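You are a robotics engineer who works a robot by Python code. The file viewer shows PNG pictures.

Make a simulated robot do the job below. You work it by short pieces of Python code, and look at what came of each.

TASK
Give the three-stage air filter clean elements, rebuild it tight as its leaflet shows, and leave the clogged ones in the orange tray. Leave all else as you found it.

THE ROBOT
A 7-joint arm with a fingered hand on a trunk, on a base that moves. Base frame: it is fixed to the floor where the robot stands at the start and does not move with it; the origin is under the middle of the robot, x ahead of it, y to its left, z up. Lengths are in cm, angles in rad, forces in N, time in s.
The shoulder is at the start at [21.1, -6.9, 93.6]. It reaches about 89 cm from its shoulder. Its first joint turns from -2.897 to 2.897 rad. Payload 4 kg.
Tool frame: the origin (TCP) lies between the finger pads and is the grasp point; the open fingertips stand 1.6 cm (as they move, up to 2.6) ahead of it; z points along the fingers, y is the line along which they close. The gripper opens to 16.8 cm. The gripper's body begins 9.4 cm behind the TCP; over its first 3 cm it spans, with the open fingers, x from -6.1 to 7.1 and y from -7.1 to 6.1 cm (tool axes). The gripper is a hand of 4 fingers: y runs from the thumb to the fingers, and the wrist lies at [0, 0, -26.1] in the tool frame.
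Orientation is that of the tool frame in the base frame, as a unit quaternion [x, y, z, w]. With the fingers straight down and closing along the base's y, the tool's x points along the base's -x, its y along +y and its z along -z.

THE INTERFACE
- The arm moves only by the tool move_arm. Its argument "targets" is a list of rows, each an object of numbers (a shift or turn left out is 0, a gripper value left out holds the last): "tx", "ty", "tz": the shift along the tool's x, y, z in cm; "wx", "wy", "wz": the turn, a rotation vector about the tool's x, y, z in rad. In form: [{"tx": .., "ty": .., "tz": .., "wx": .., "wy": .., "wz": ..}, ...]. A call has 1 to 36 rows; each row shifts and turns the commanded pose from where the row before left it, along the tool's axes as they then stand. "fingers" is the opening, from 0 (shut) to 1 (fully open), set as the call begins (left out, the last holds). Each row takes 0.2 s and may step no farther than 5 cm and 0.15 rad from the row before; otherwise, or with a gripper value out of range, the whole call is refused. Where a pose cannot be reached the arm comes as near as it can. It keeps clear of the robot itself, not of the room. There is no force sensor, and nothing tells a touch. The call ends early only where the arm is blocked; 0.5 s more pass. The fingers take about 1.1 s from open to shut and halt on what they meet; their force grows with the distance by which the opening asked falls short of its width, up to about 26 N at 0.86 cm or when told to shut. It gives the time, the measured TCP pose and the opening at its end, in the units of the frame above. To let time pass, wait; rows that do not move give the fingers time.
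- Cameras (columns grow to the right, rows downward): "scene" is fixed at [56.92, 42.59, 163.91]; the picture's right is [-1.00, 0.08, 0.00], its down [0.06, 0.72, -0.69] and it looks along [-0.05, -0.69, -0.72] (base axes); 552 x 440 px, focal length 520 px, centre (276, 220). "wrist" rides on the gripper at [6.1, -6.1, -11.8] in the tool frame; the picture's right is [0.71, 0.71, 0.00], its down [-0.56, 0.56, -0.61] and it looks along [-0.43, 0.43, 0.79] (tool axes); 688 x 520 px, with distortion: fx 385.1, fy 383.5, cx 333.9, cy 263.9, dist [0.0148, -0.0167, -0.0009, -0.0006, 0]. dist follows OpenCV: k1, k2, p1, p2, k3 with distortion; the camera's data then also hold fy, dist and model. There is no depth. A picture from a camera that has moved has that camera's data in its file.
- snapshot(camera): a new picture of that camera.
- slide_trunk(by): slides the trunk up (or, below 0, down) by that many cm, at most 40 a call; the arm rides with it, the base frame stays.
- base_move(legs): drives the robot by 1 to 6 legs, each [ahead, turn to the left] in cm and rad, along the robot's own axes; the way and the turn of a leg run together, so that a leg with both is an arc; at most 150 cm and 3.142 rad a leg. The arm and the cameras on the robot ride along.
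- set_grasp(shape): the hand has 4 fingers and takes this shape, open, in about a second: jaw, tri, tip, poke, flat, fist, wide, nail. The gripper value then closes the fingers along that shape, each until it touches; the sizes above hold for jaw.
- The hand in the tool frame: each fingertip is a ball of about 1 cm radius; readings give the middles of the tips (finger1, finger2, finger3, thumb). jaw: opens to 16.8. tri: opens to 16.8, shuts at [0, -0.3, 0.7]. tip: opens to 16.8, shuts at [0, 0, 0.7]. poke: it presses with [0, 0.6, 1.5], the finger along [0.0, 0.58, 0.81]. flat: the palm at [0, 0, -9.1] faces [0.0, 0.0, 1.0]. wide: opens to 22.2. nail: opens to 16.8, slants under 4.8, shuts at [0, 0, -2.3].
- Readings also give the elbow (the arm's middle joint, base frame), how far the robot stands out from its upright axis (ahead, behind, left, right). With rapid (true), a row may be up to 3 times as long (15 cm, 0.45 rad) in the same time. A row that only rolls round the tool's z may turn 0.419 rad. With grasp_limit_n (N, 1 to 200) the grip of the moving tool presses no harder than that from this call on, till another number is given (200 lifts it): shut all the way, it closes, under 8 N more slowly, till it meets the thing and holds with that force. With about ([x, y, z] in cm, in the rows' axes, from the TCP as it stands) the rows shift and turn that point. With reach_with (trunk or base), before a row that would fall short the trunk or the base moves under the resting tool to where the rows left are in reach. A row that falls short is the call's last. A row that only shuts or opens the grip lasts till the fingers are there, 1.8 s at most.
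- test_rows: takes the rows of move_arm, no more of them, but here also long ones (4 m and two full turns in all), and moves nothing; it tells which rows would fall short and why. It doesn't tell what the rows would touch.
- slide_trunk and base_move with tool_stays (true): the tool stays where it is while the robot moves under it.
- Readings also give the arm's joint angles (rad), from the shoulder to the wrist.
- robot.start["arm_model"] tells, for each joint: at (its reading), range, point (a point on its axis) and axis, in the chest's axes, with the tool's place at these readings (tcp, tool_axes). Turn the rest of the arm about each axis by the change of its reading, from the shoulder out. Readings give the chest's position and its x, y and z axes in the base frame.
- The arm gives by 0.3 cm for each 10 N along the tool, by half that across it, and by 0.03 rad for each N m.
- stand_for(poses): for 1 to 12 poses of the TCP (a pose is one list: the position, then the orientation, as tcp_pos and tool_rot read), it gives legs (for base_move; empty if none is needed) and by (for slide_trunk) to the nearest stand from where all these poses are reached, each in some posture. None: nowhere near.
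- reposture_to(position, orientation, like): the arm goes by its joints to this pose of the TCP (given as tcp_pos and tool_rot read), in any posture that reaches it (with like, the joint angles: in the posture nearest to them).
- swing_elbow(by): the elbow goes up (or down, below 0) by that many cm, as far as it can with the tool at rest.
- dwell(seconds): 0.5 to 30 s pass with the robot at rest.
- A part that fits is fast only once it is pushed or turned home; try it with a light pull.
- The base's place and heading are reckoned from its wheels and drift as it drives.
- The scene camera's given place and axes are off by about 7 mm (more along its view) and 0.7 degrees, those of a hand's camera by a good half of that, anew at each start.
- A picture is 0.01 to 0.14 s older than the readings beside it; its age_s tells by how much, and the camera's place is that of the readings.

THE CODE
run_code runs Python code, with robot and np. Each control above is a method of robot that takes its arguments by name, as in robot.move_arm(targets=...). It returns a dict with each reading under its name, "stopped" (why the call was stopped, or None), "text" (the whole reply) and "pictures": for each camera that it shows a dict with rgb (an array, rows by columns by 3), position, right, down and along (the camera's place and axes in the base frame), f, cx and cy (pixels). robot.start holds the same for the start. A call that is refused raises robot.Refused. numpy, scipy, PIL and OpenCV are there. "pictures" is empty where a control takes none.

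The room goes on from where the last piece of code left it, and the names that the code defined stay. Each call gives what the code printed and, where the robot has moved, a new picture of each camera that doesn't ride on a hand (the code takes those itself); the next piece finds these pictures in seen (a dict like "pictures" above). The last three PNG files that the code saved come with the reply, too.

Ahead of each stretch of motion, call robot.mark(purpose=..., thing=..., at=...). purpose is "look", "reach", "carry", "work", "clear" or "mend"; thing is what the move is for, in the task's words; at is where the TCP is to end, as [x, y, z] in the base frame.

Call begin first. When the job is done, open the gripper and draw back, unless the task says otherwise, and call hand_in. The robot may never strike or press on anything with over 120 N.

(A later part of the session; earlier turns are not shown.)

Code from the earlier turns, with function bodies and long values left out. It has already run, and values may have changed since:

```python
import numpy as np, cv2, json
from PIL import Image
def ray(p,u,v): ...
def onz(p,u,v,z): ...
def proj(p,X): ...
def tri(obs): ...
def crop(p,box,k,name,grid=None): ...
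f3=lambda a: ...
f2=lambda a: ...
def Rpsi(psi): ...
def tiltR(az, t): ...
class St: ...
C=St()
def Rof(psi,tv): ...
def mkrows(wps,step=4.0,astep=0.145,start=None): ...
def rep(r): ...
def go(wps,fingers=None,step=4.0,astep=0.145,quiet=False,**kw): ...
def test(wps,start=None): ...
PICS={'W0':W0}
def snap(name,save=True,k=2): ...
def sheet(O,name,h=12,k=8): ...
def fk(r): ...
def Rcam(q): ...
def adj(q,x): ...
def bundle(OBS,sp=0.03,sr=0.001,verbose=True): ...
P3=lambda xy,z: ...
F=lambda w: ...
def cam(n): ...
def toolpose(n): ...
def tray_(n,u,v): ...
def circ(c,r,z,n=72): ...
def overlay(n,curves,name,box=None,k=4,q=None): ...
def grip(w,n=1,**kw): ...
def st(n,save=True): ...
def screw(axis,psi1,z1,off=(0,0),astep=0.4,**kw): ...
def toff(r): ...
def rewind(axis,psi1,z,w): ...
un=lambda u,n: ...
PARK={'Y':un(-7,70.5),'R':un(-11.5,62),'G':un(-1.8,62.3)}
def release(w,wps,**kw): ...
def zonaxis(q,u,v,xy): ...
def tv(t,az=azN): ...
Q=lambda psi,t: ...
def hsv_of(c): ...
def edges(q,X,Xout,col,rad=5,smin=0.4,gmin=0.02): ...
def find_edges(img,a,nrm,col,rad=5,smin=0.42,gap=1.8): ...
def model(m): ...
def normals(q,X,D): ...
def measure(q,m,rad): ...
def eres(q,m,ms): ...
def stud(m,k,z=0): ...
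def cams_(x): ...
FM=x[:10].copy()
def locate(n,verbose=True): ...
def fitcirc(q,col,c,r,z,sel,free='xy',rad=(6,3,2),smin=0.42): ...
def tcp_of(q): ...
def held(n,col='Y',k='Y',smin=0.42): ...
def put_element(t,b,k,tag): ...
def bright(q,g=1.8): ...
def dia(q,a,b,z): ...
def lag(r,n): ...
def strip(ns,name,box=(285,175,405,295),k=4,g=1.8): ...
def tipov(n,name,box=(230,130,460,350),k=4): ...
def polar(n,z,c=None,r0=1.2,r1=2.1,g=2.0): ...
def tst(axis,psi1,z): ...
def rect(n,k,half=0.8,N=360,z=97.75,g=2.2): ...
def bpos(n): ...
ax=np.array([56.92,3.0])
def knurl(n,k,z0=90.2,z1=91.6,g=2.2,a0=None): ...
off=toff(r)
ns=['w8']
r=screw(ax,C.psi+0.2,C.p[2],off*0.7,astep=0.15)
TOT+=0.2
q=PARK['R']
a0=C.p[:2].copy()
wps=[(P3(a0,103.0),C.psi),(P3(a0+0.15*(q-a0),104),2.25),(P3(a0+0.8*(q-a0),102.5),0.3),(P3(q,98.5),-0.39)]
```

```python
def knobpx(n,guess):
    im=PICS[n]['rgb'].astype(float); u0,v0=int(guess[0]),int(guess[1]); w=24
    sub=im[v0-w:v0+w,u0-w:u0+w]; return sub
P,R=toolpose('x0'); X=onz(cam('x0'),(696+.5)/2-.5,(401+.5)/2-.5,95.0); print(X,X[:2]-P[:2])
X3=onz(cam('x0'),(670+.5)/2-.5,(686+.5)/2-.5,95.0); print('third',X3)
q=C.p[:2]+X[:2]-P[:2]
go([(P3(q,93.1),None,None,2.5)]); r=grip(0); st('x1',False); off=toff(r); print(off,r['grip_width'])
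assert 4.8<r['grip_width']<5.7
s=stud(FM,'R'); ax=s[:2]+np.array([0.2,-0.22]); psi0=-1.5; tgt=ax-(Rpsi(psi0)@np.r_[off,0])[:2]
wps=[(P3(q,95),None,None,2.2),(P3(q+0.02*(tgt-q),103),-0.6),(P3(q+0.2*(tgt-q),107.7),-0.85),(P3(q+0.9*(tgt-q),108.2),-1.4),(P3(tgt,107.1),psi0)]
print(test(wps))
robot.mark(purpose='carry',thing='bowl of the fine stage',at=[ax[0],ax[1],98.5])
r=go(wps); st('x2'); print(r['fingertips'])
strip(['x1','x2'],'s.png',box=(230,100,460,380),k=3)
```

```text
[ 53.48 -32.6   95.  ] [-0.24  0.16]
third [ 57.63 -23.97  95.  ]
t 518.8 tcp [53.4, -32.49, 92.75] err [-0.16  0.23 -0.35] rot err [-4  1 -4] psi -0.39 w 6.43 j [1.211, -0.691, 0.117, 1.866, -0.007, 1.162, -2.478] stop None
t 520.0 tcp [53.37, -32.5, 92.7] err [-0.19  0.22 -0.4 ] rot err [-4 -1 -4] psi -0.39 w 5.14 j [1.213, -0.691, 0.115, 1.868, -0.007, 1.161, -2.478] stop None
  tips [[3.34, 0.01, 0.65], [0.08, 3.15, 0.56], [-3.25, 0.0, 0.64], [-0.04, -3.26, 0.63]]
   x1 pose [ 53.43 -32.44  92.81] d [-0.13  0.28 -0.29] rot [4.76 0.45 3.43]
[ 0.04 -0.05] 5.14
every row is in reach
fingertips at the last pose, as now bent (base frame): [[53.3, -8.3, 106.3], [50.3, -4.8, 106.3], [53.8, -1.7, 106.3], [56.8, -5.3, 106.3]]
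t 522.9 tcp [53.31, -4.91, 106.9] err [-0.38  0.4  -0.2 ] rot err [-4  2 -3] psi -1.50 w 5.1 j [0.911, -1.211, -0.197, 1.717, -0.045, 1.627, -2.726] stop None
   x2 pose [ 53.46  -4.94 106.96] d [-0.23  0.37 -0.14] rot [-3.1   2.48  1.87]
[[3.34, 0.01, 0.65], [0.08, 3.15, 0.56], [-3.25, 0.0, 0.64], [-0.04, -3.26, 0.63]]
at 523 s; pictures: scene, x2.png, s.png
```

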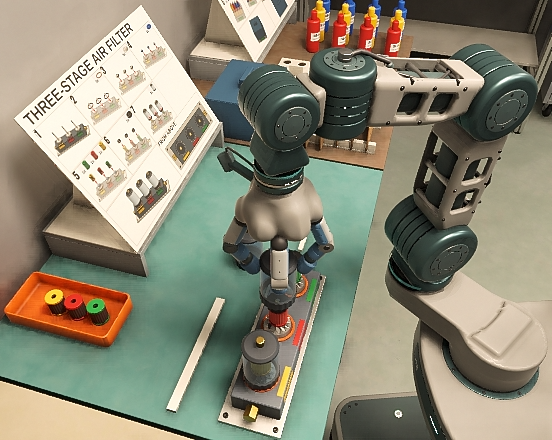

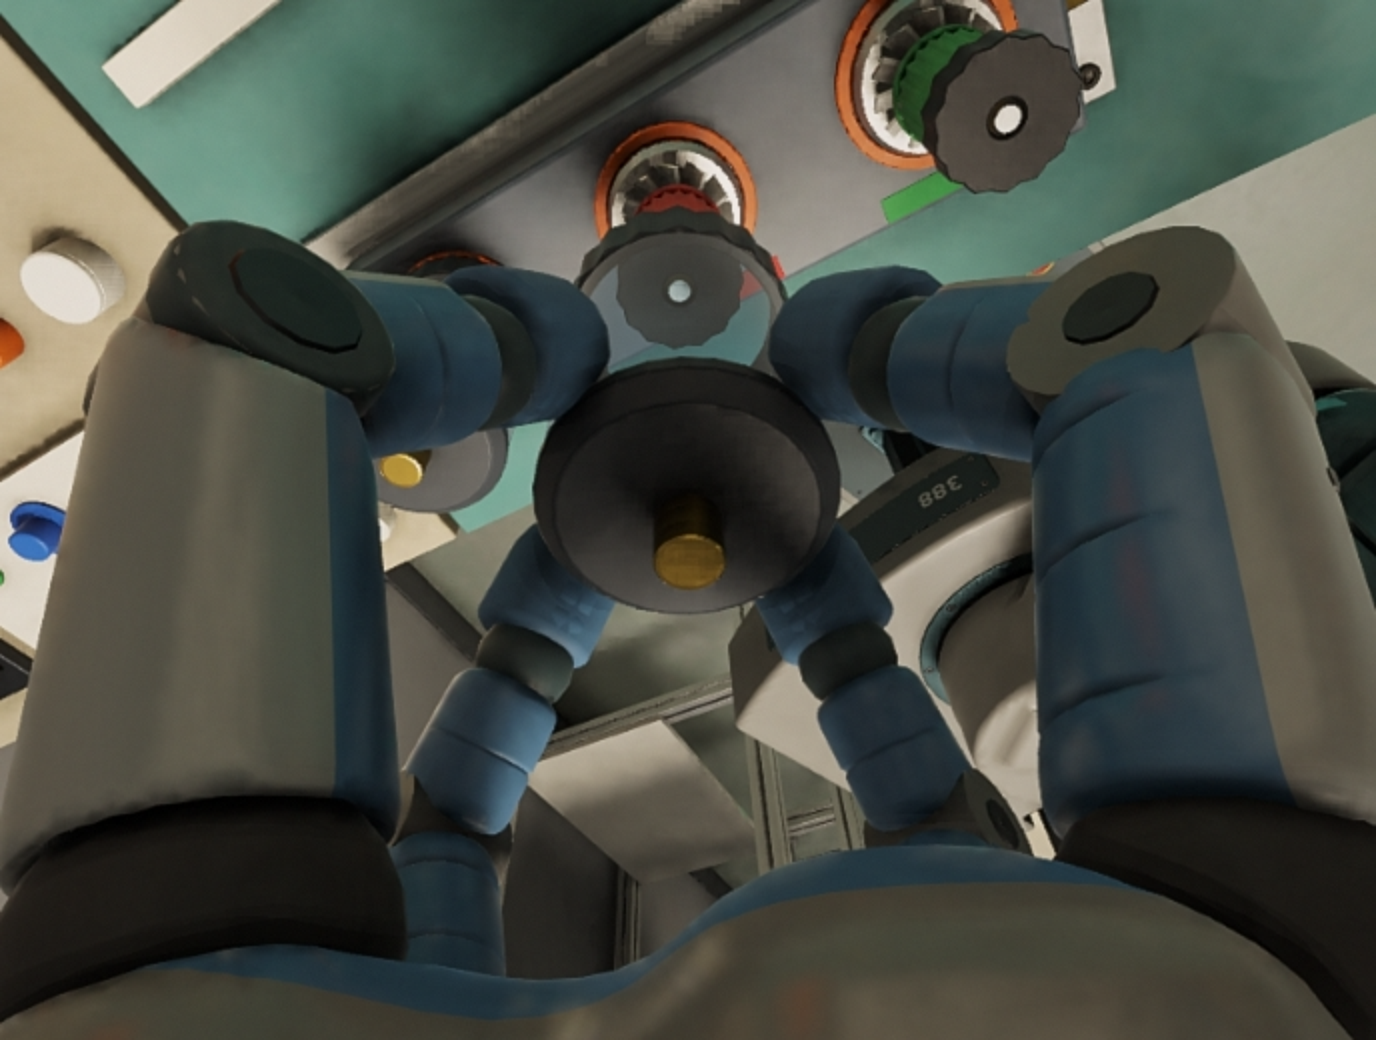

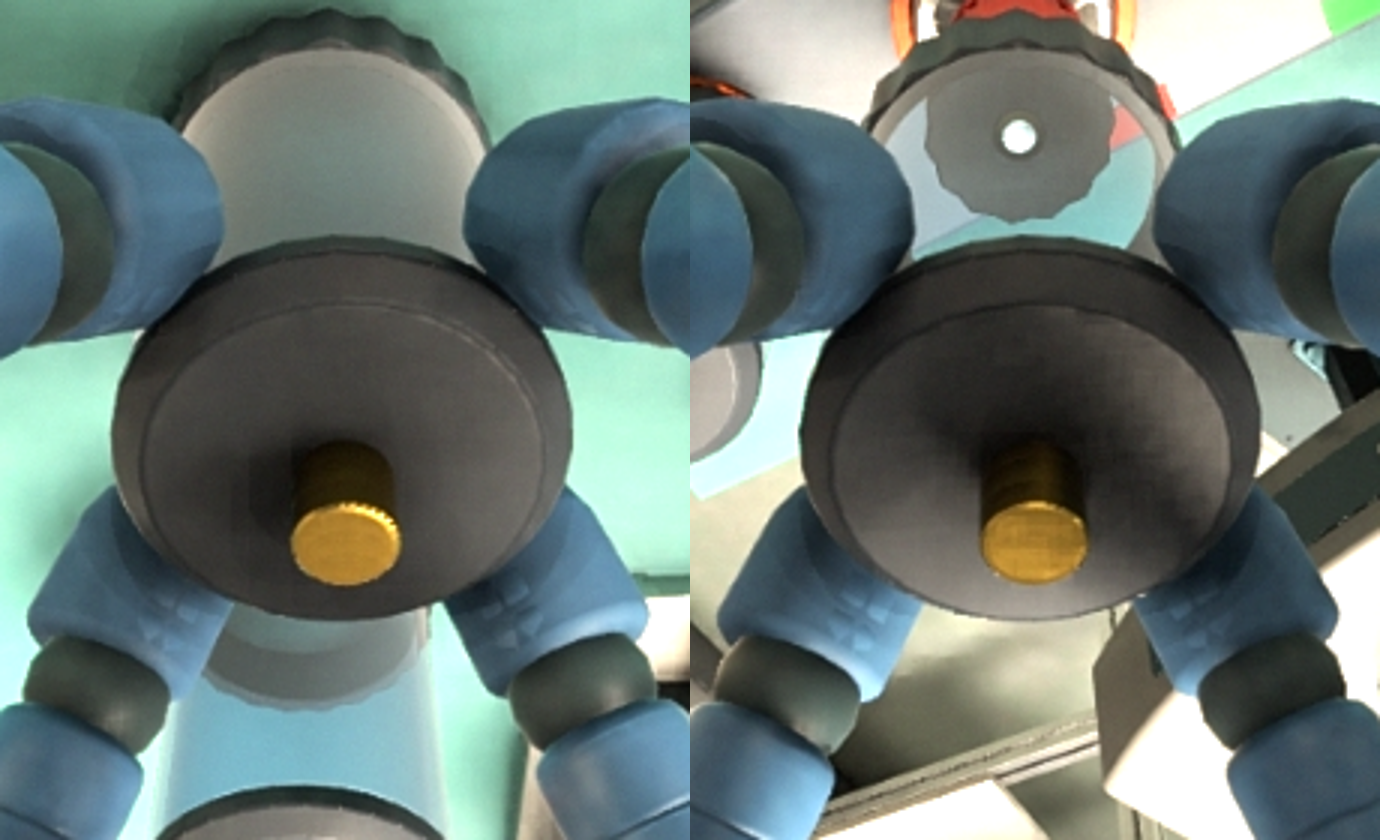

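```python
P1,R1=toolpose('x1'); K=onz(cam('x1'),230+346/3-.5,100+544/3-.5,95.0); BT=R1.T@(P3(K,85.1)-P1)-np.array([-0.07,0.13,0]); print(BT)
c,qq=bpos('x2'); d=s[:2]-c[:2]; assert np.linalg.norm(d)<0.45
r=go([(P3(C.p[:2]+d,106.0),None,None,2.0),(P3(C.p[:2]+d,101.1),None,None,2.0)]); st('x3',False); c,qq=bpos('x3'); print(r['fingertips'])
overlay('x3',[circ(c,2.85,c[2]),circ(s,2.85,90.3)],'o.png',box=(270,90,410,210),k=8,q=bright(qq,1.6))
```

```text
[ 0.1  -0.17  7.71]
  loc x2 67 0.27 shift [-0.05 -0.01 -0.1 ] [-0.95  1.39 -1.17]
   x2 tcp [ 53.39  -4.96 106.88] rim [53.52 -5.08 99.17] vs stud [-0.02  0.06] tilt [-3.39 -2.63]
t 524.2 tcp [53.34, -5.02, 100.94] err [-0.37  0.35 -0.16] rot err [-4  2 -1] psi -1.50 w 5.1 j [1.004, -1.33, -0.161, 1.887, 0.016, 1.419, -2.759] stop None
   x3 pose [ 53.4   -5.02 100.98] d [-0.31  0.34 -0.12] rot [-2.68  2.9   1.87]
  loc x3 63 0.55 shift [ 0.1  -0.1   0.08] [-0.71 -0.19  0.66]
   x3 tcp [ 53.5   -5.12 101.06] rim [53.63 -5.24 93.36] vs stud [ 0.09 -0.1 ] tilt [-3.56 -2.32]
[[3.34, 0.01, 0.65], [0.08, 3.15, 0.56], [-3.25, 0.0, 0.64], [-0.04, -3.26, 0.63]]
at 524 s; pictures: scene, o.png
```

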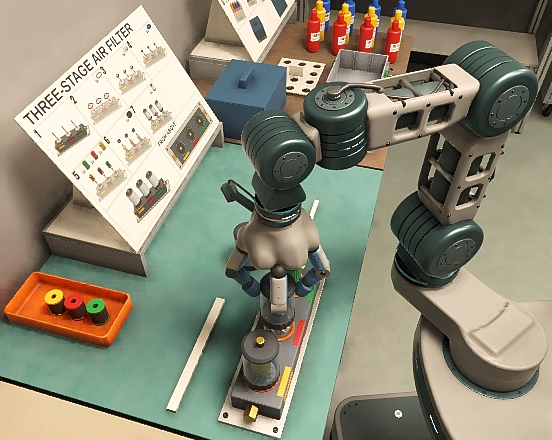

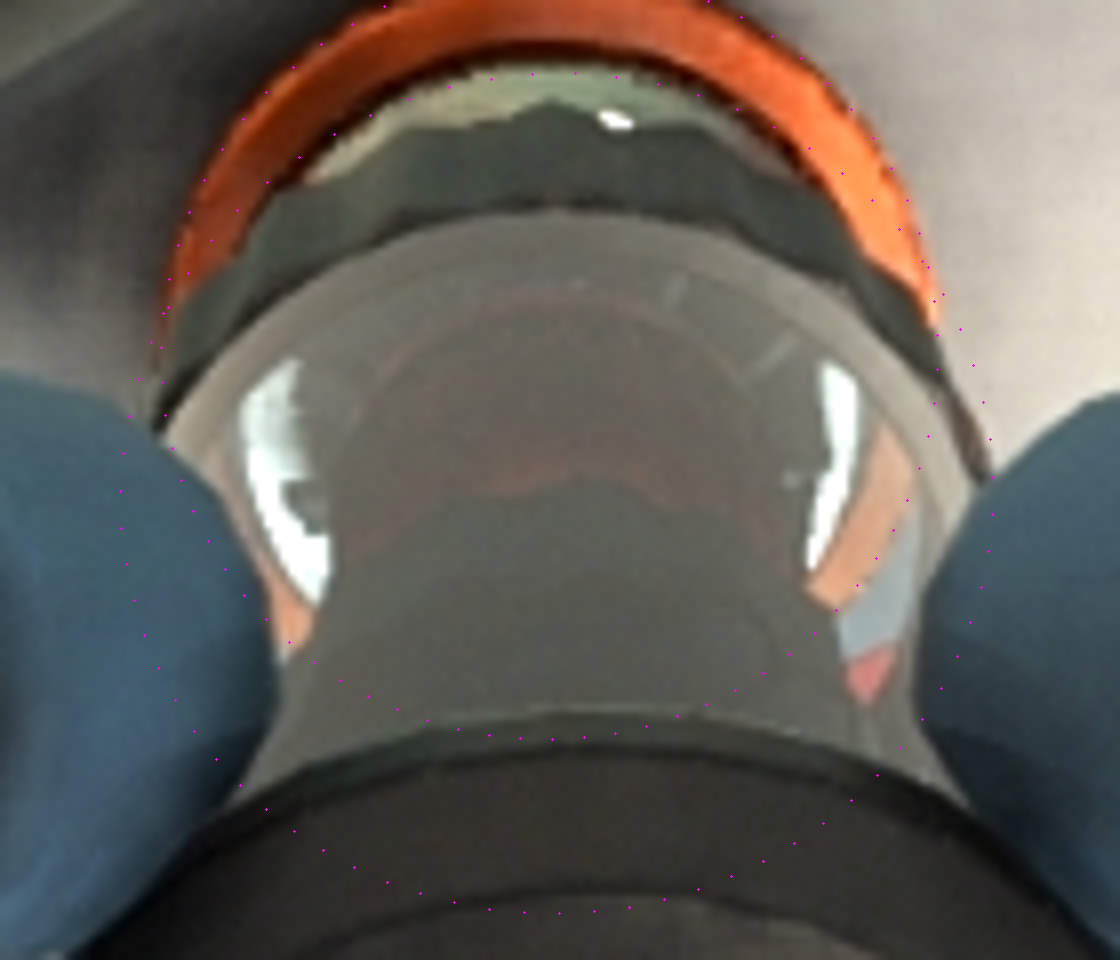

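```python
r=go([(P3(C.p[:2],99.3),None,None,0.9),(P3(C.p[:2],98.27),None,None,0.52)]); st('x4',False); c,qq=bpos('x4'); print(r['fingertips'])
strip(['w4','x4'],'s.png',box=(230,80,460,380),k=3)
```

```text
t 525.3 tcp [53.39, -5.12, 98.4] err [-0.32  0.25  0.13] rot err [-4  2 -1] psi -1.50 w 5.13 j [1.014, -1.34, -0.145, 1.962, 0.009, 1.328, -2.752] stop None
   x4 pose [53.42 -5.14 98.37] d [-0.29  0.23  0.1 ] rot [-2.16  4.35  2.32]
  loc x4 59 0.38 shift [0.08 0.01 0.05] [-0.76  0.66 -0.46]
   x4 tcp [53.49 -5.13 98.43] rim [53.61 -5.25 90.72] vs stud [ 0.07 -0.11] tilt [-5.03 -1.74]
[[3.34, 0.01, 0.65], [0.08, 3.15, 0.56], [-3.16, 0.06, 0.65], [-0.04, -3.26, 0.63]]
at 525 s; pictures: scene, s.png
```

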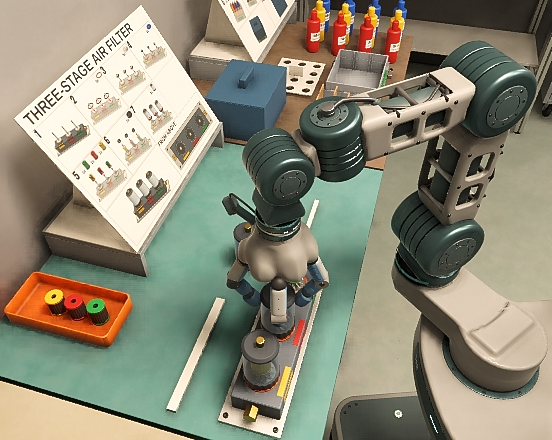

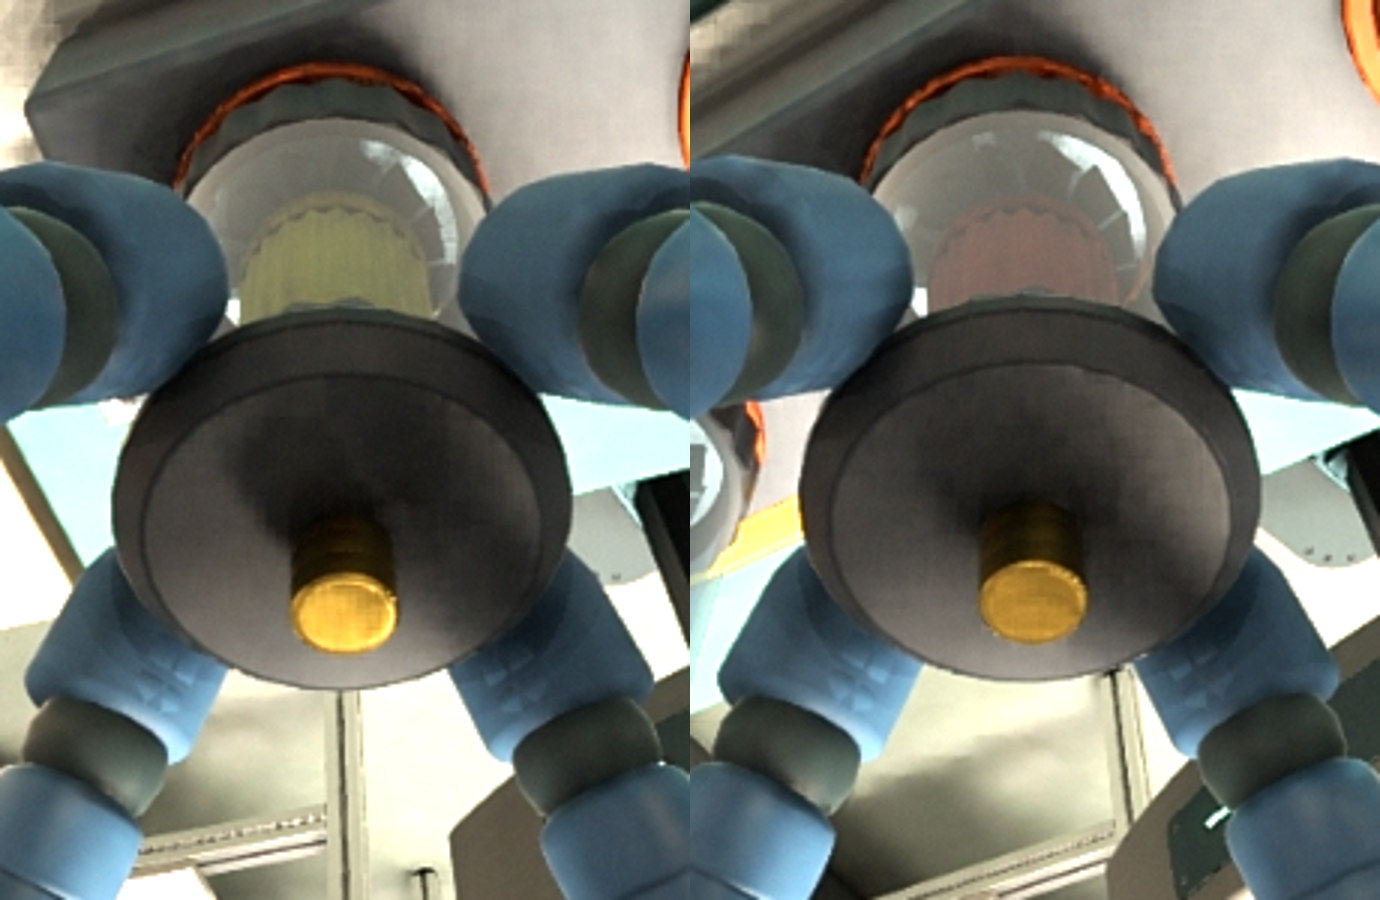

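```python
off=np.array([0.04,-0.04]); ax=C.p[:2]+(Rpsi(C.psi)@np.r_[off,0])[:2]; print(ax)
robot.mark(purpose='work',thing='bowl of the fine stage',at=[ax[0],ax[1],98.0])
TOT=0; p0=C.psi
screw(ax,C.psi+0.9,98.26,off,astep=0.15)
r=screw(ax,4.8,98.12,off,astep=0.3,rapid=True); TOT+=C.psi-p0
st('x5',False); print(TOT,lag(r,'x5'),r['fingertips']); c,qq=bpos('x5')
strip(['x4','x5'],'s.png',box=(230,80,460,380),k=3)
```

```text
[53.75 -5.41]
t 526.9 tcp [53.46, -4.95, 98.28] err [-0.3   0.4   0.02] rot err [-7  2 -7] psi -0.60 w 5.18 j [0.953, -1.253, -0.176, 1.995, -0.026, 1.328, -1.852] stop None
t 531.2 tcp [53.53, -5.15, 98.02] err [-0.18  0.22 -0.1 ] rot err [-7 -4 -7] psi 4.80 w 5.23 j [0.07, 0.143, -0.485, 2.257, -0.009, 1.377, 3.019] stop None
   x5 pose [53.45 -5.21 98.21] d [-0.26  0.15  0.09] rot [3.16 7.16 9.03]
6.3 0.008004022509351942 [[3.34, 0.01, 0.65], [0.08, 3.15, 0.56], [-3.31, -0.01, 0.6], [-0.03, -3.35, 0.51]]
  loc x5 57 0.31 shift [ 0.01  0.04 -0.02] [-0.15 -1.4  -1.14]
   x5 tcp [53.48 -5.15 98.2 ] rim [53.59 -5.23 90.49] vs stud [ 0.05 -0.09] tilt [-5.91  4.41]
at 531 s; pictures: scene, s.png
```

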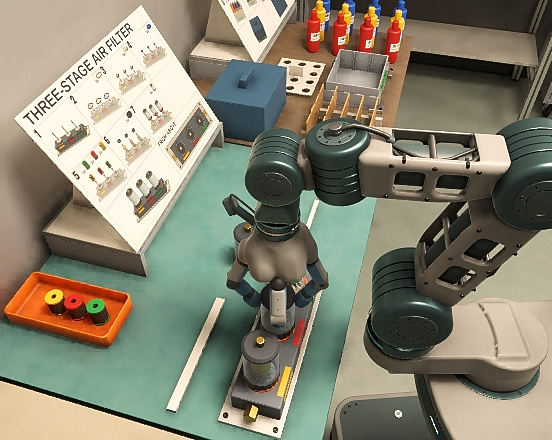

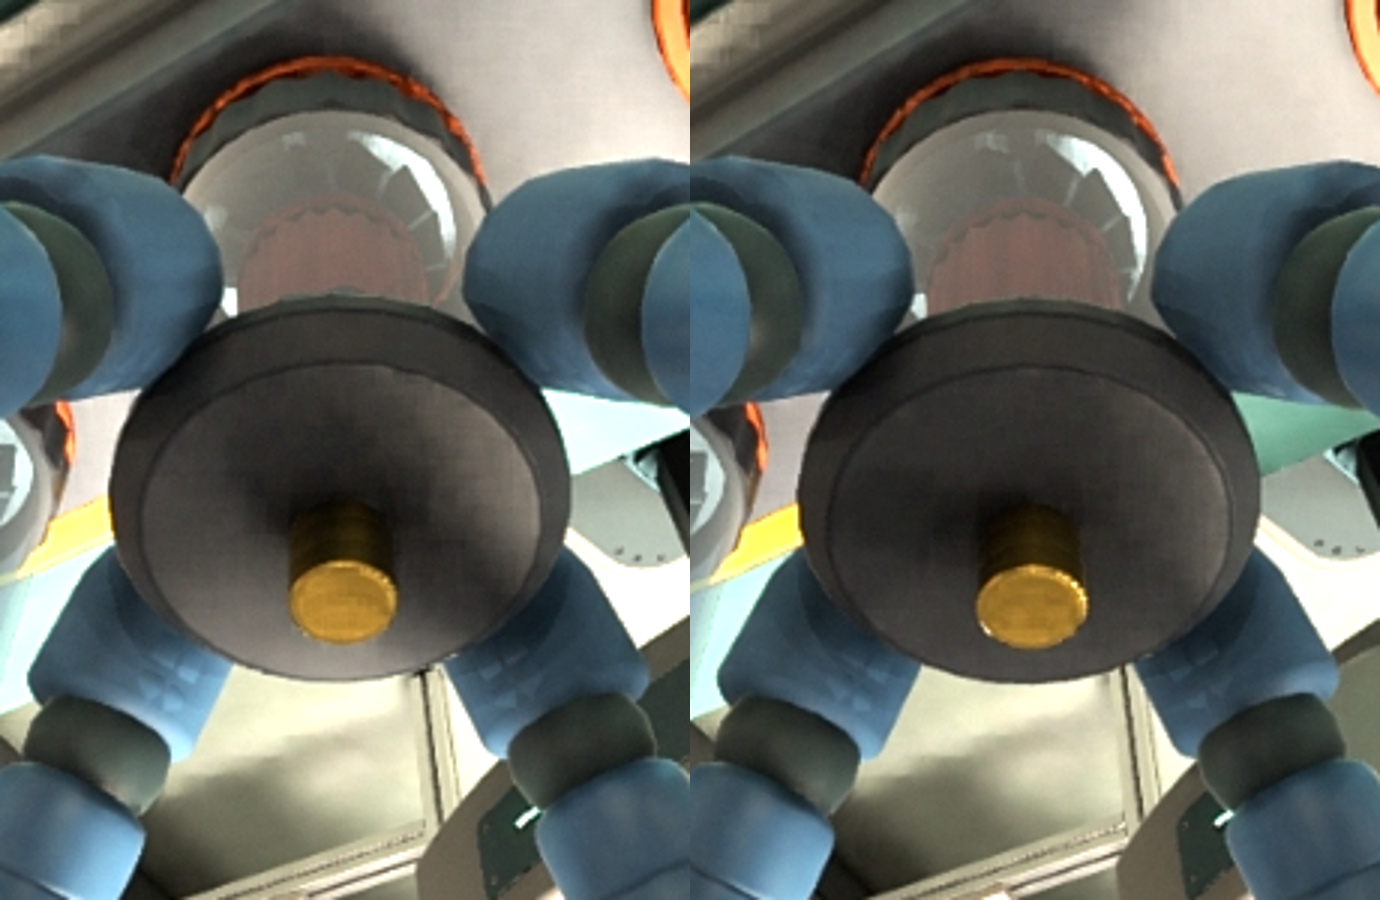

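```python
ax=np.array([53.75,-5.4])
rewind(ax,-1.5,98.45,6.3); r=grip(0); off=toff(r); p0=C.psi; st('x6',False); bpos('x6')
assert np.linalg.norm(off)<0.35
r=screw(ax,4.7,98.25,off*0.7,astep=0.3,rapid=True); TOT+=C.psi-p0
st('x7',False); print(TOT,lag(r,'x7'),r['fingertips']); c,qq=bpos('x7')
strip(['x6','x7'],'s.png',box=(230,80,460,380),k=3)
```

```text
t 536.1 tcp [53.54, -5.22, 98.17] err [-0.21  0.18 -0.28] rot err [-10  -1  -1] psi -1.50 w 6.4 j [0.859, -1.136, -0.232, 2.049, -0.017, 1.33, -2.777] stop None
t 537.5 tcp [53.58, -5.14, 98.1] err [-0.17  0.26 -0.35] rot err [-11  -2  -1] psi -1.50 w 5.09 j [0.859, -1.134, -0.23, 2.049, -0.021, 1.33, -2.777] stop None
  tips [[3.33, 0.05, 0.55], [-0.02, 3.32, 0.56], [-3.3, -0.03, 0.58], [-0.05, -3.2, 0.56]]
   x6 pose [53.56 -5.22 98.25] d [-0.19  0.18 -0.2 ] rot [2.69 7.03 3.76]
  loc x6 61 0.36 shift [0.11 0.02 0.01] [-0.85  0.04 -1.78]
   x6 tcp [53.66 -5.19 98.26] rim [53.77 -5.27 90.55] vs stud [ 0.23 -0.12] tilt [-6.79  4.02]
t 542.2 tcp [53.47, -5.11, 97.88] err [-0.32  0.28 -0.37] rot err [-8 -6  7] psi 4.70 w 5.16 j [0.031, 0.211, -0.475, 2.251, -0.012, 1.374, 2.906] stop None
   x7 pose [53.64 -5.11 98.01] d [-0.15  0.28 -0.24] rot [ 3.97  6.92 -7.92]
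12.5 -0.007325739031430054 [[3.33, 0.05, 0.55], [-0.02, 3.32, 0.56], [-3.3, -0.03, 0.58], [-0.05, -3.2, 0.56]]
  loc x7 66 0.44 shift [ 0.03 -0.07  0.04] [-0.85  0.83 -2.53]
   x7 tcp [53.66 -5.18 98.06] rim [53.77 -5.23 90.35] vs stud [ 0.23 -0.09] tilt [-6.88  5.24]
at 542 s; pictures: scene, s.png
```

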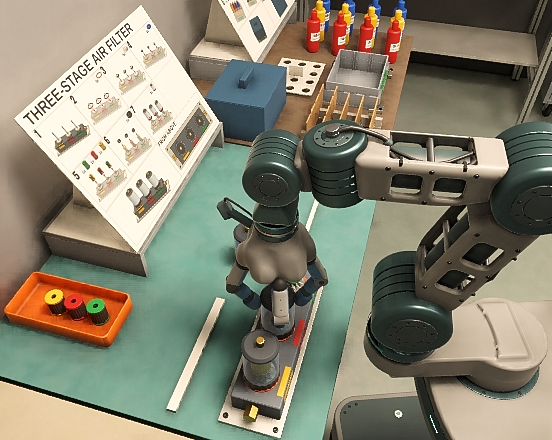

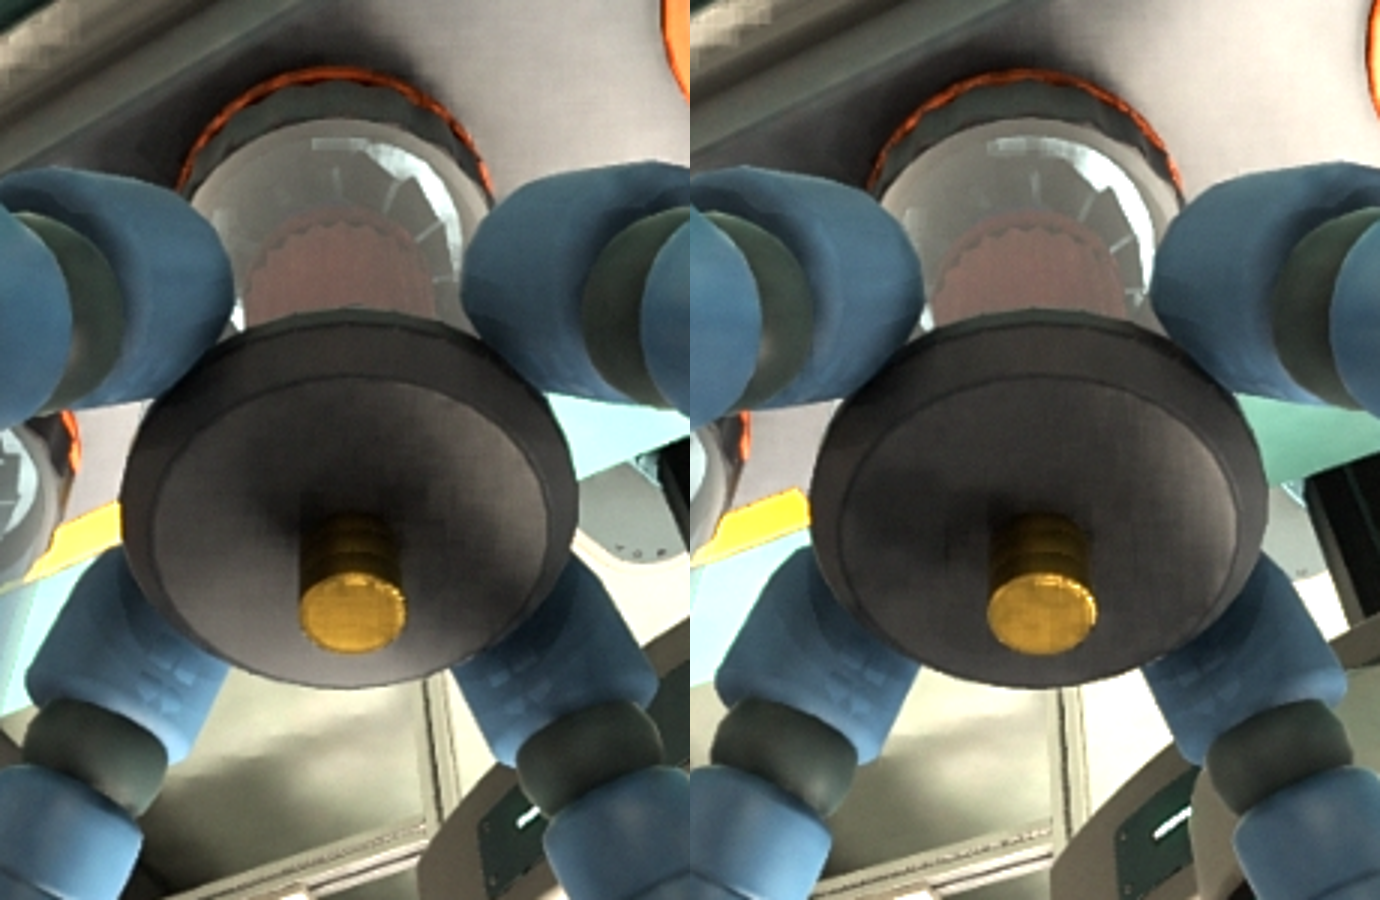

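```python
ax=np.array([53.7,-5.38])
rewind(ax,3.0,98.45,6.3); r=grip(0); off=toff(r); snap('x8',False); print(lag(r,'x8'))
ns=['x8']
for i,d in enumerate([0.85,0.25,0.2]):
    r=screw(ax,C.psi+d,C.p[2]-0.03*d,off*0.7,astep=0.15); TOT+=d; n='x9%d'%i; snap(n,False); ns.append(n)
    l=lag(r,n); print(round(TOT,2),round(l,4),r['fingertips'])
    if l>0.043 or np.linalg.norm(toff(r)-off)>0.3: break
strip(ns,'s.png',box=(280,90,410,150),k=4,g=2.2)
```

```text
t 544.8 tcp [53.7, -5.22, 98.06] err [ 0.    0.16 -0.39] rot err [-2 -2  0] psi 3.00 w 6.24 j [0.248, -0.195, -0.483, 2.251, 0.012, 1.375, 1.367] stop None
t 545.9 tcp [53.69, -5.2, 98.01] err [-0.01  0.18 -0.44] rot err [-2 -4  4] psi 3.00 w 5.18 j [0.246, -0.195, -0.483, 2.253, 0.014, 1.374, 1.37] stop None
  tips [[3.22, -0.02, 0.63], [0.04, 3.32, 0.56], [-3.45, -0.05, 0.61], [0.02, -3.39, 0.51]]
-0.0032956916036399114
t 547.5 tcp [53.44, -5.32, 97.98] err [-0.31  0.13 -0.44] rot err [ -4  -5 -36] psi 3.85 w 5.13 j [0.12, 0.052, -0.487, 2.257, -0.007, 1.377, 2.08] stop None
13.35 0.0352 [[3.14, -0.03, 0.57], [0.02, 3.3, 0.57], [-3.39, 0.03, 0.66], [0.03, -3.24, 0.64]]
t 548.4 tcp [53.44, -5.3, 97.99] err [-0.29  0.16 -0.43] rot err [ -4  -7 -49] psi 4.10 w 5.15 j [0.077, 0.134, -0.483, 2.253, -0.01, 1.379, 2.281] stop None
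13.6 0.0496 [[3.12, 0.04, 0.58], [0.01, 3.31, 0.58], [-3.39, 0.03, 0.66], [0.01, -3.27, 0.43]]
at 548 s; pictures: scene, s.png
```

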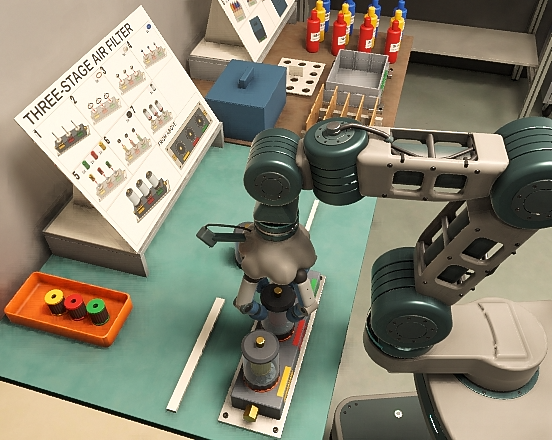

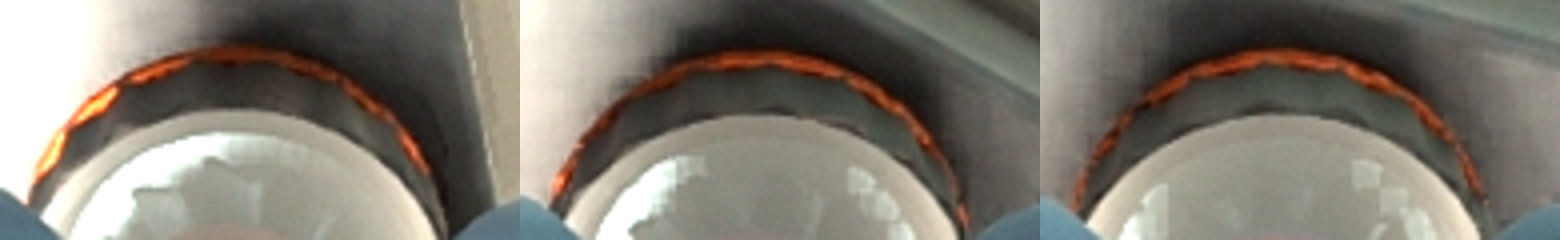

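```python
q=np.array([57.72,-24.12]); a0=C.p[:2].copy()
wps=[(P3(a0,103.0),C.psi),(P3(a0+0.2*(q-a0),104),3.55),(P3(a0+0.85*(q-a0),102.0),1.9),(P3(q,98.5),1.3)]
print(test(wps))
robot.mark(purpose='clear',thing='bowl of the fine stage',at=[a0[0],a0[1],103.0])
release(6.4,wps[:1],n=2)
robot.mark(purpose='reach',thing='bowl of the carbon stage',at=[q[0],q[1],93.1])
go(wps[1:]); st('z0')
```

```text
every row is in reach
fingertips at the last pose, as now bent (base frame): [[56.7, -20.8, 97.7], [60.8, -23.0, 97.6], [58.5, -27.1, 97.7], [54.4, -24.7, 97.8]]
t 550.3 tcp [53.48, -5.11, 102.76] err [-0.25  0.35 -0.24] rot err [ 3 -4  2] psi 4.10 w 6.33 j [0.089, 0.133, -0.492, 2.094, -0.063, 1.539, 2.37] stop None
t 555.0 tcp [57.83, -23.91, 98.28] err [ 0.11  0.21 -0.22] rot err [ 5  4 -3] psi 1.30 w 6.33 j [0.866, -0.499, -0.033, 1.85, 0.007, 1.332, -0.646] stop None
   z0 pose [ 57.8  -23.9   98.42] d [ 0.08  0.22 -0.08] rot [-1.13  3.32  2.86]
at 555 s; pictures: scene, z0.png
```

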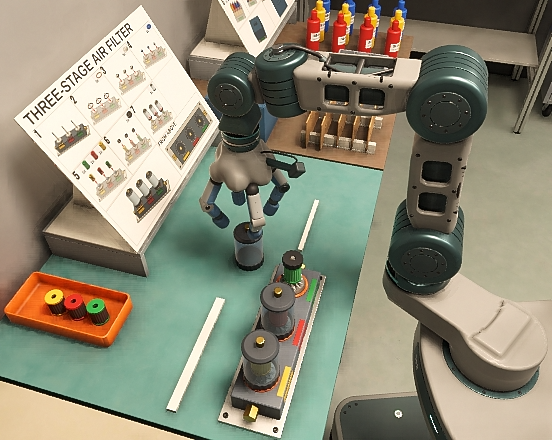

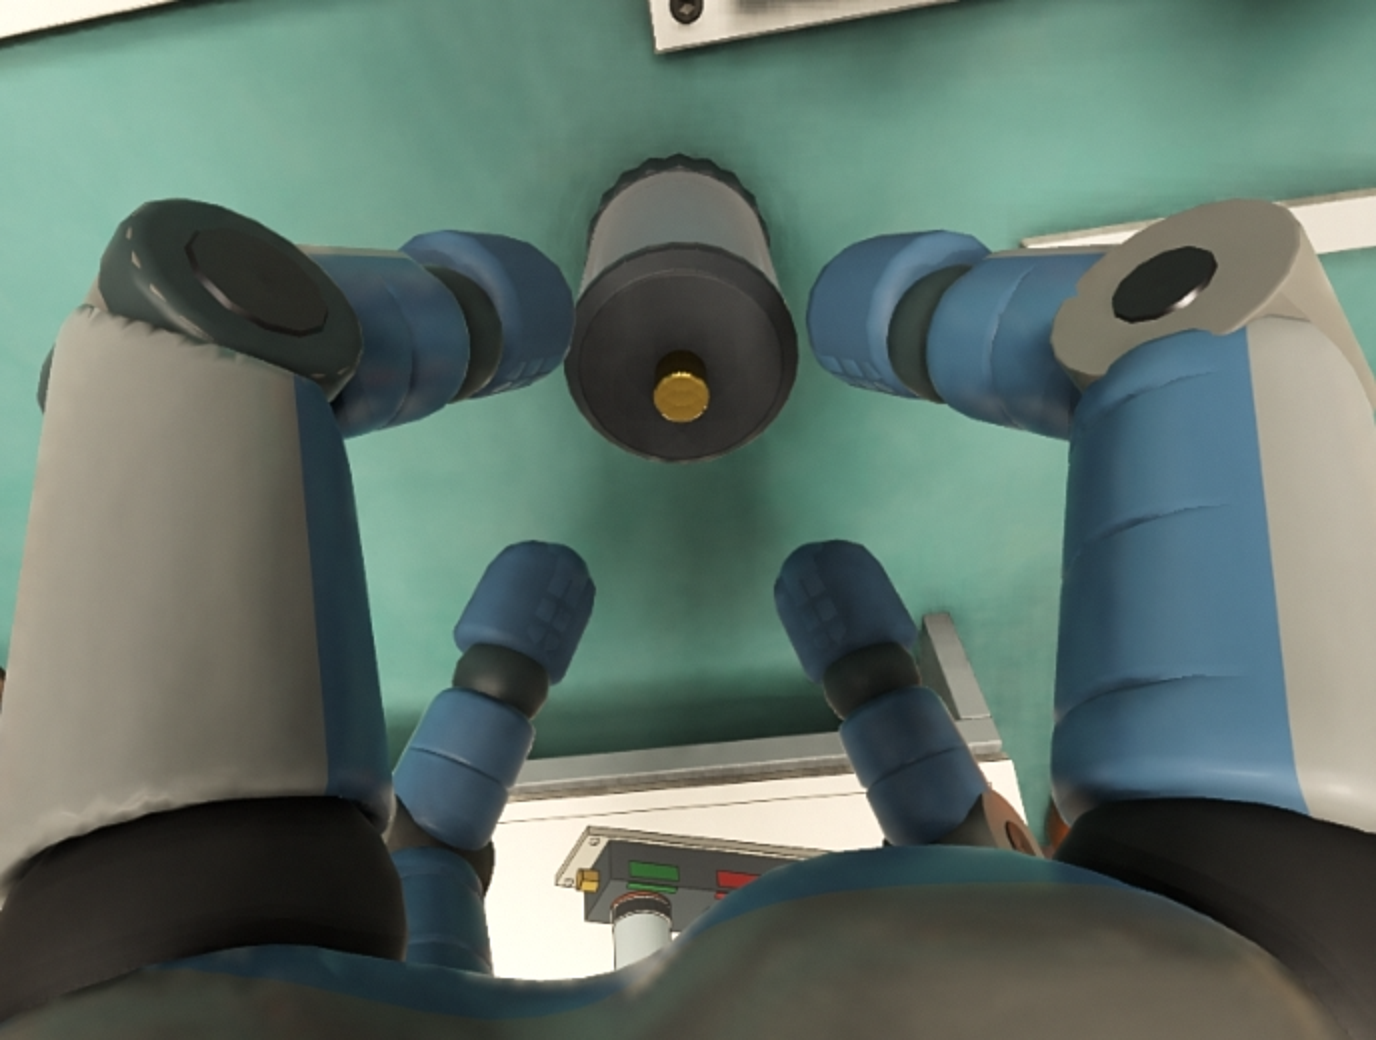

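```python
P,R=toolpose('z0'); X=onz(cam('z0'),(682+.5)/2-.5,(396+.5)/2-.5,95.0); print(X,X[:2]-P[:2])
q=C.p[:2]+X[:2]-P[:2]
go([(P3(q,93.05),None,None,2.5)]); r=grip(0); st('z1',False); off=toff(r); print(off,r['grip_width'])
assert 4.8<r['grip_width']<5.7
s=stud(FM,'G'); ax=s[:2]+np.array([0.15,-0.25]); psi0=-1.25; tgt=ax-(Rpsi(psi0)@np.r_[off,0])[:2]
wps=[(P3(q,95),None,None,2.2),(P3(q+0.05*(tgt-q),103),0.6),(P3(q+0.3*(tgt-q),107.7),-0.1),(P3(q+0.85*(tgt-q),108.2),-0.95),(P3(tgt,107.2),psi0)]
print(test(wps))
robot.mark(purpose='carry',thing='bowl of the carbon stage',at=[ax[0],ax[1],98.5])
r=go(wps); st('z2'); print(r['fingertips'])
strip(['z1','z2'],'s.png',box=(230,100,460,380),k=3)
```

```text
[ 57.75 -23.92  95.  ] [-0.05 -0.02]
t 556.0 tcp [57.68, -24.07, 92.78] err [ 0.01  0.07 -0.27] rot err [7 2 0] psi 1.30 w 6.33 j [0.906, -0.553, 0.021, 1.981, 0.005, 1.145, -0.627] stop None
t 557.1 tcp [57.67, -24.08, 92.8] err [-0.    0.06 -0.25] rot err [4 2 0] psi 1.30 w 5.03 j [0.906, -0.553, 0.019, 1.981, 0.003, 1.145, -0.627] stop None
  tips [[3.29, 0.02, 0.59], [0.01, 3.41, 0.69], [-3.32, -0.06, 0.55], [-0.01, -3.39, 0.57]]
   z1 pose [ 57.65 -24.05  93.  ] d [-0.02  0.09 -0.05] rot [1.25 2.42 1.76]
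[-0.01  0.01] 5.03
every row is in reach
fingertips at the last pose, as now bent (base frame): [[49.3, -16.7, 106.3], [47.1, -12.5, 106.3], [51.4, -10.4, 106.3], [53.5, -14.6, 106.3]]
t 561.5 tcp [50.29, -13.62, 106.98] err [-0.23  0.21 -0.22] rot err [-2  6  3] psi -1.25 w 5.05 j [1.031, -1.044, -0.297, 1.803, -0.052, 1.641, -2.752] stop None
   z2 pose [ 50.36 -13.62 107.09] d [-0.16  0.21 -0.11] rot [-1.87  3.69 -2.49]
[[3.29, 0.02, 0.59], [0.04, 3.27, 0.62], [-3.32, -0.06, 0.55], [-0.04, -3.21, 0.56]]
at 562 s; pictures: scene, z2.png, s.png
```

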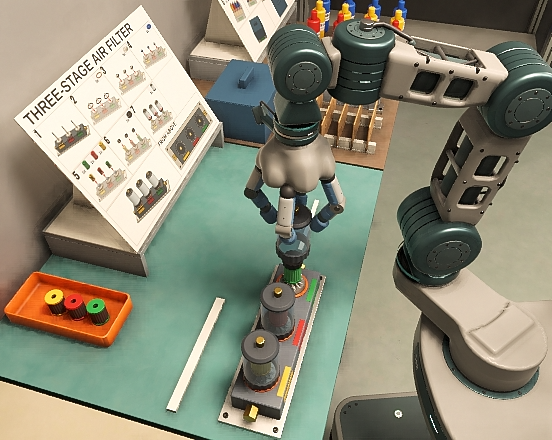

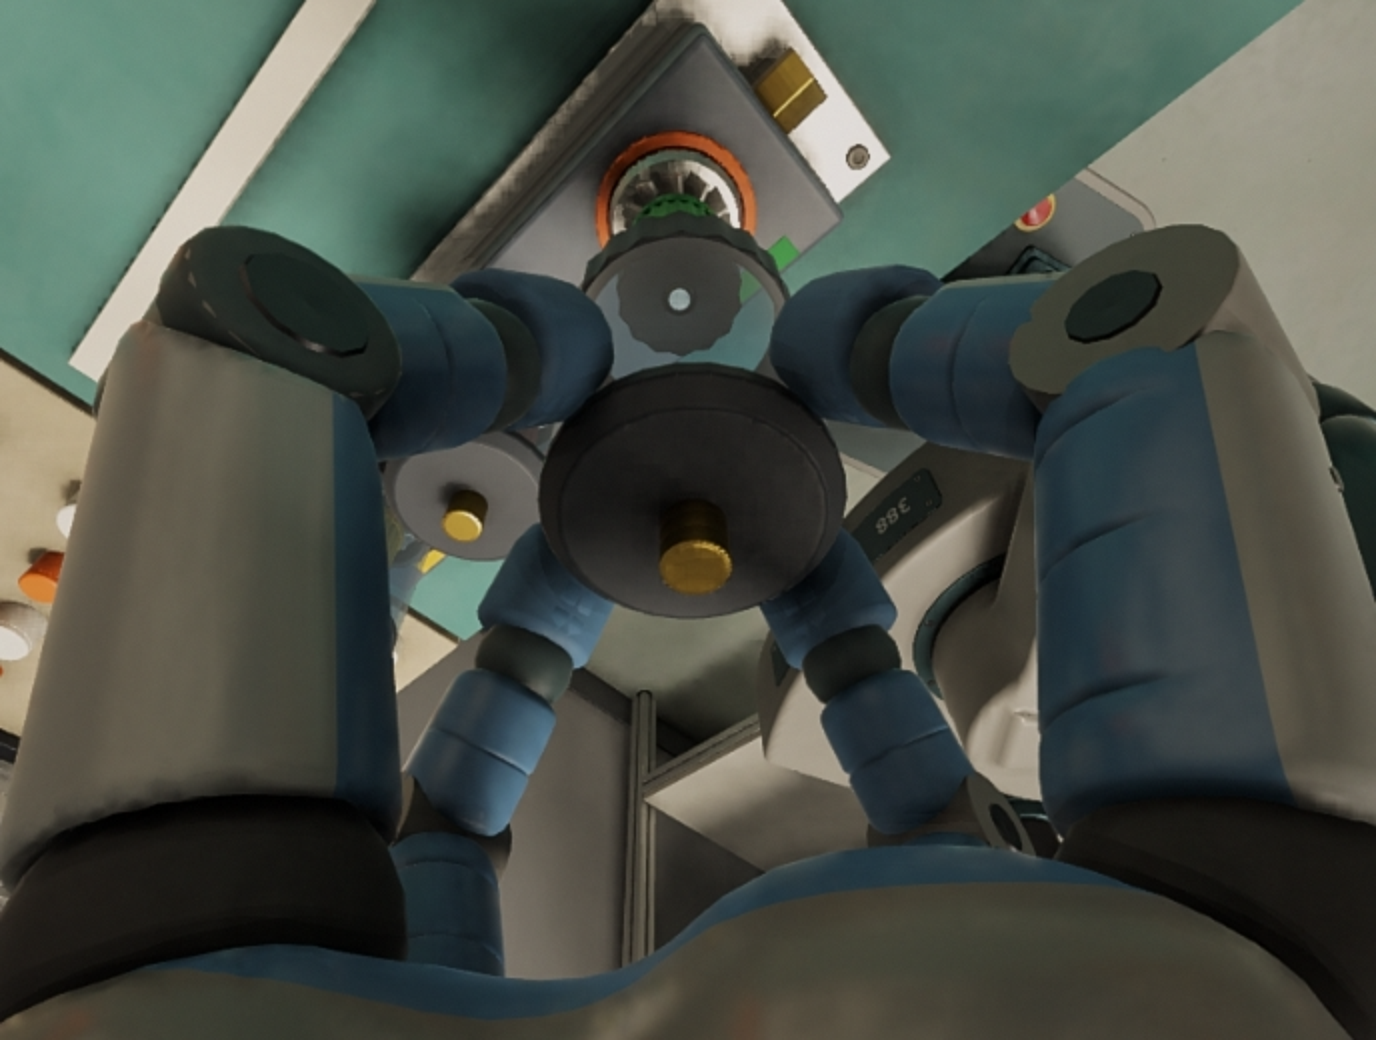

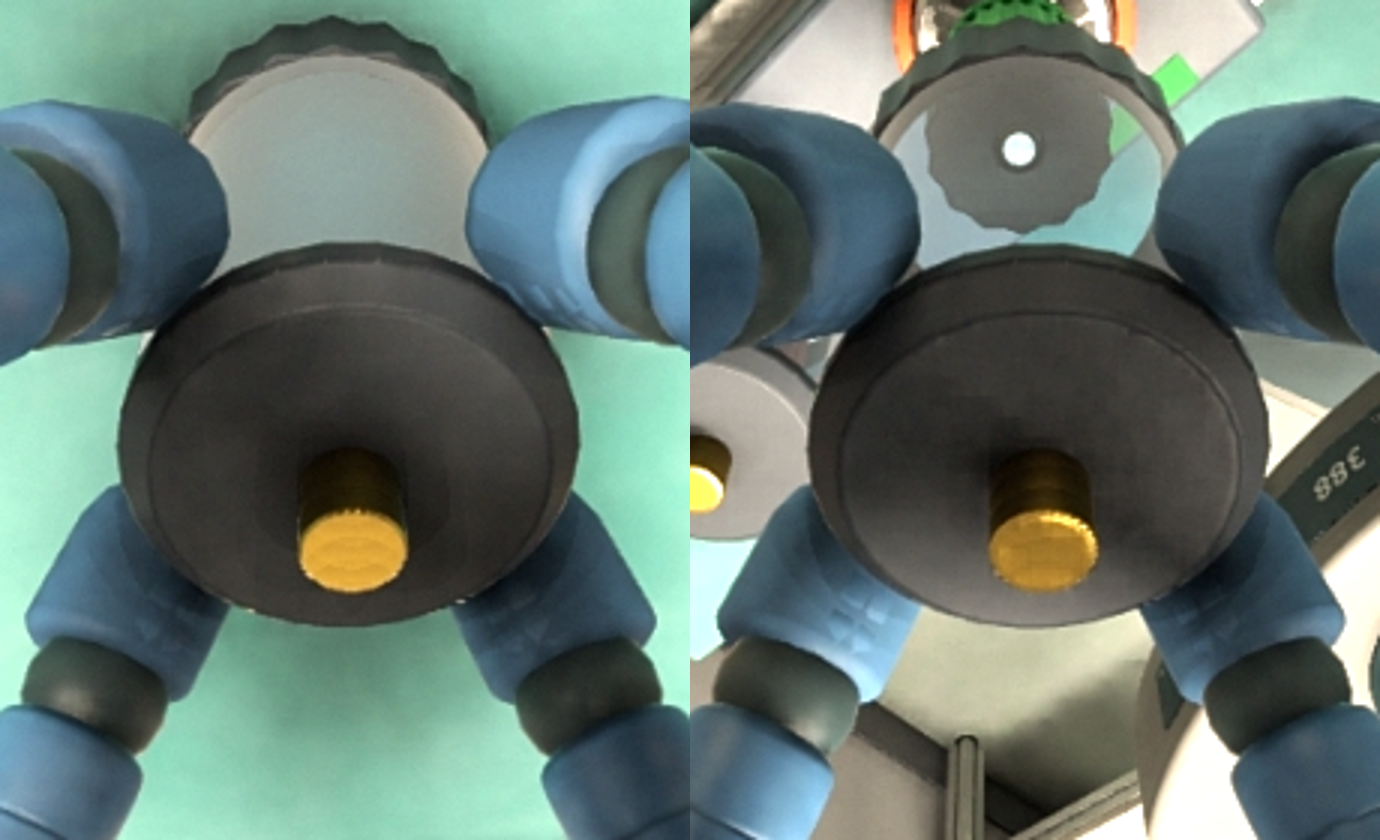

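```python
BT=np.array([-0.04,0.04,7.75])
c,qq=bpos('z2'); d=s[:2]-c[:2]; assert np.linalg.norm(d)<0.45
r=go([(P3(C.p[:2]+d,106.0),None,None,2.0),(P3(C.p[:2]+d,101.1),None,None,2.0)]); st('z3',False); c,qq=bpos('z3'); print(r['fingertips'])
overlay('z3',[circ(c,2.85,c[2]),circ(s,2.85,90.3)],'o.png',box=(270,90,410,210),k=8,q=bright(qq,1.6))
```

```text
loc z2 43 0.92 shift [ 0.04 -0.03  0.03] [ 0.15 -0.33  0.16]
   z2 tcp [ 50.4  -13.65 107.12] rim [ 50.35 -13.62  99.37] vs stud [-0.01 -0.05] tilt [-3.48 -1.93]
t 562.7 tcp [50.44, -13.59, 100.82] err [-0.09  0.2  -0.28] rot err [-7  3 -4] psi -1.25 w 5.05 j [1.047, -1.082, -0.302, 2.018, 0.005, 1.433, -2.793] stop None
   z3 pose [ 50.43 -13.55 100.9 ] d [-0.1   0.24 -0.2 ] rot [-1.58  7.03  3.59]
  loc z3 23 0.24 shift [ 0.02 -0.   -0.04] [ 0.17 -0.14 -0.02]
   z3 tcp [ 50.46 -13.55 100.85] rim [ 50.38 -13.51  93.1 ] vs stud [0.01 0.06] tilt [-6.84 -1.69]
[[3.29, 0.02, 0.59], [0.04, 3.27, 0.62], [-3.32, -0.06, 0.55], [-0.04, -3.21, 0.56]]
at 563 s; pictures: scene, o.png
```

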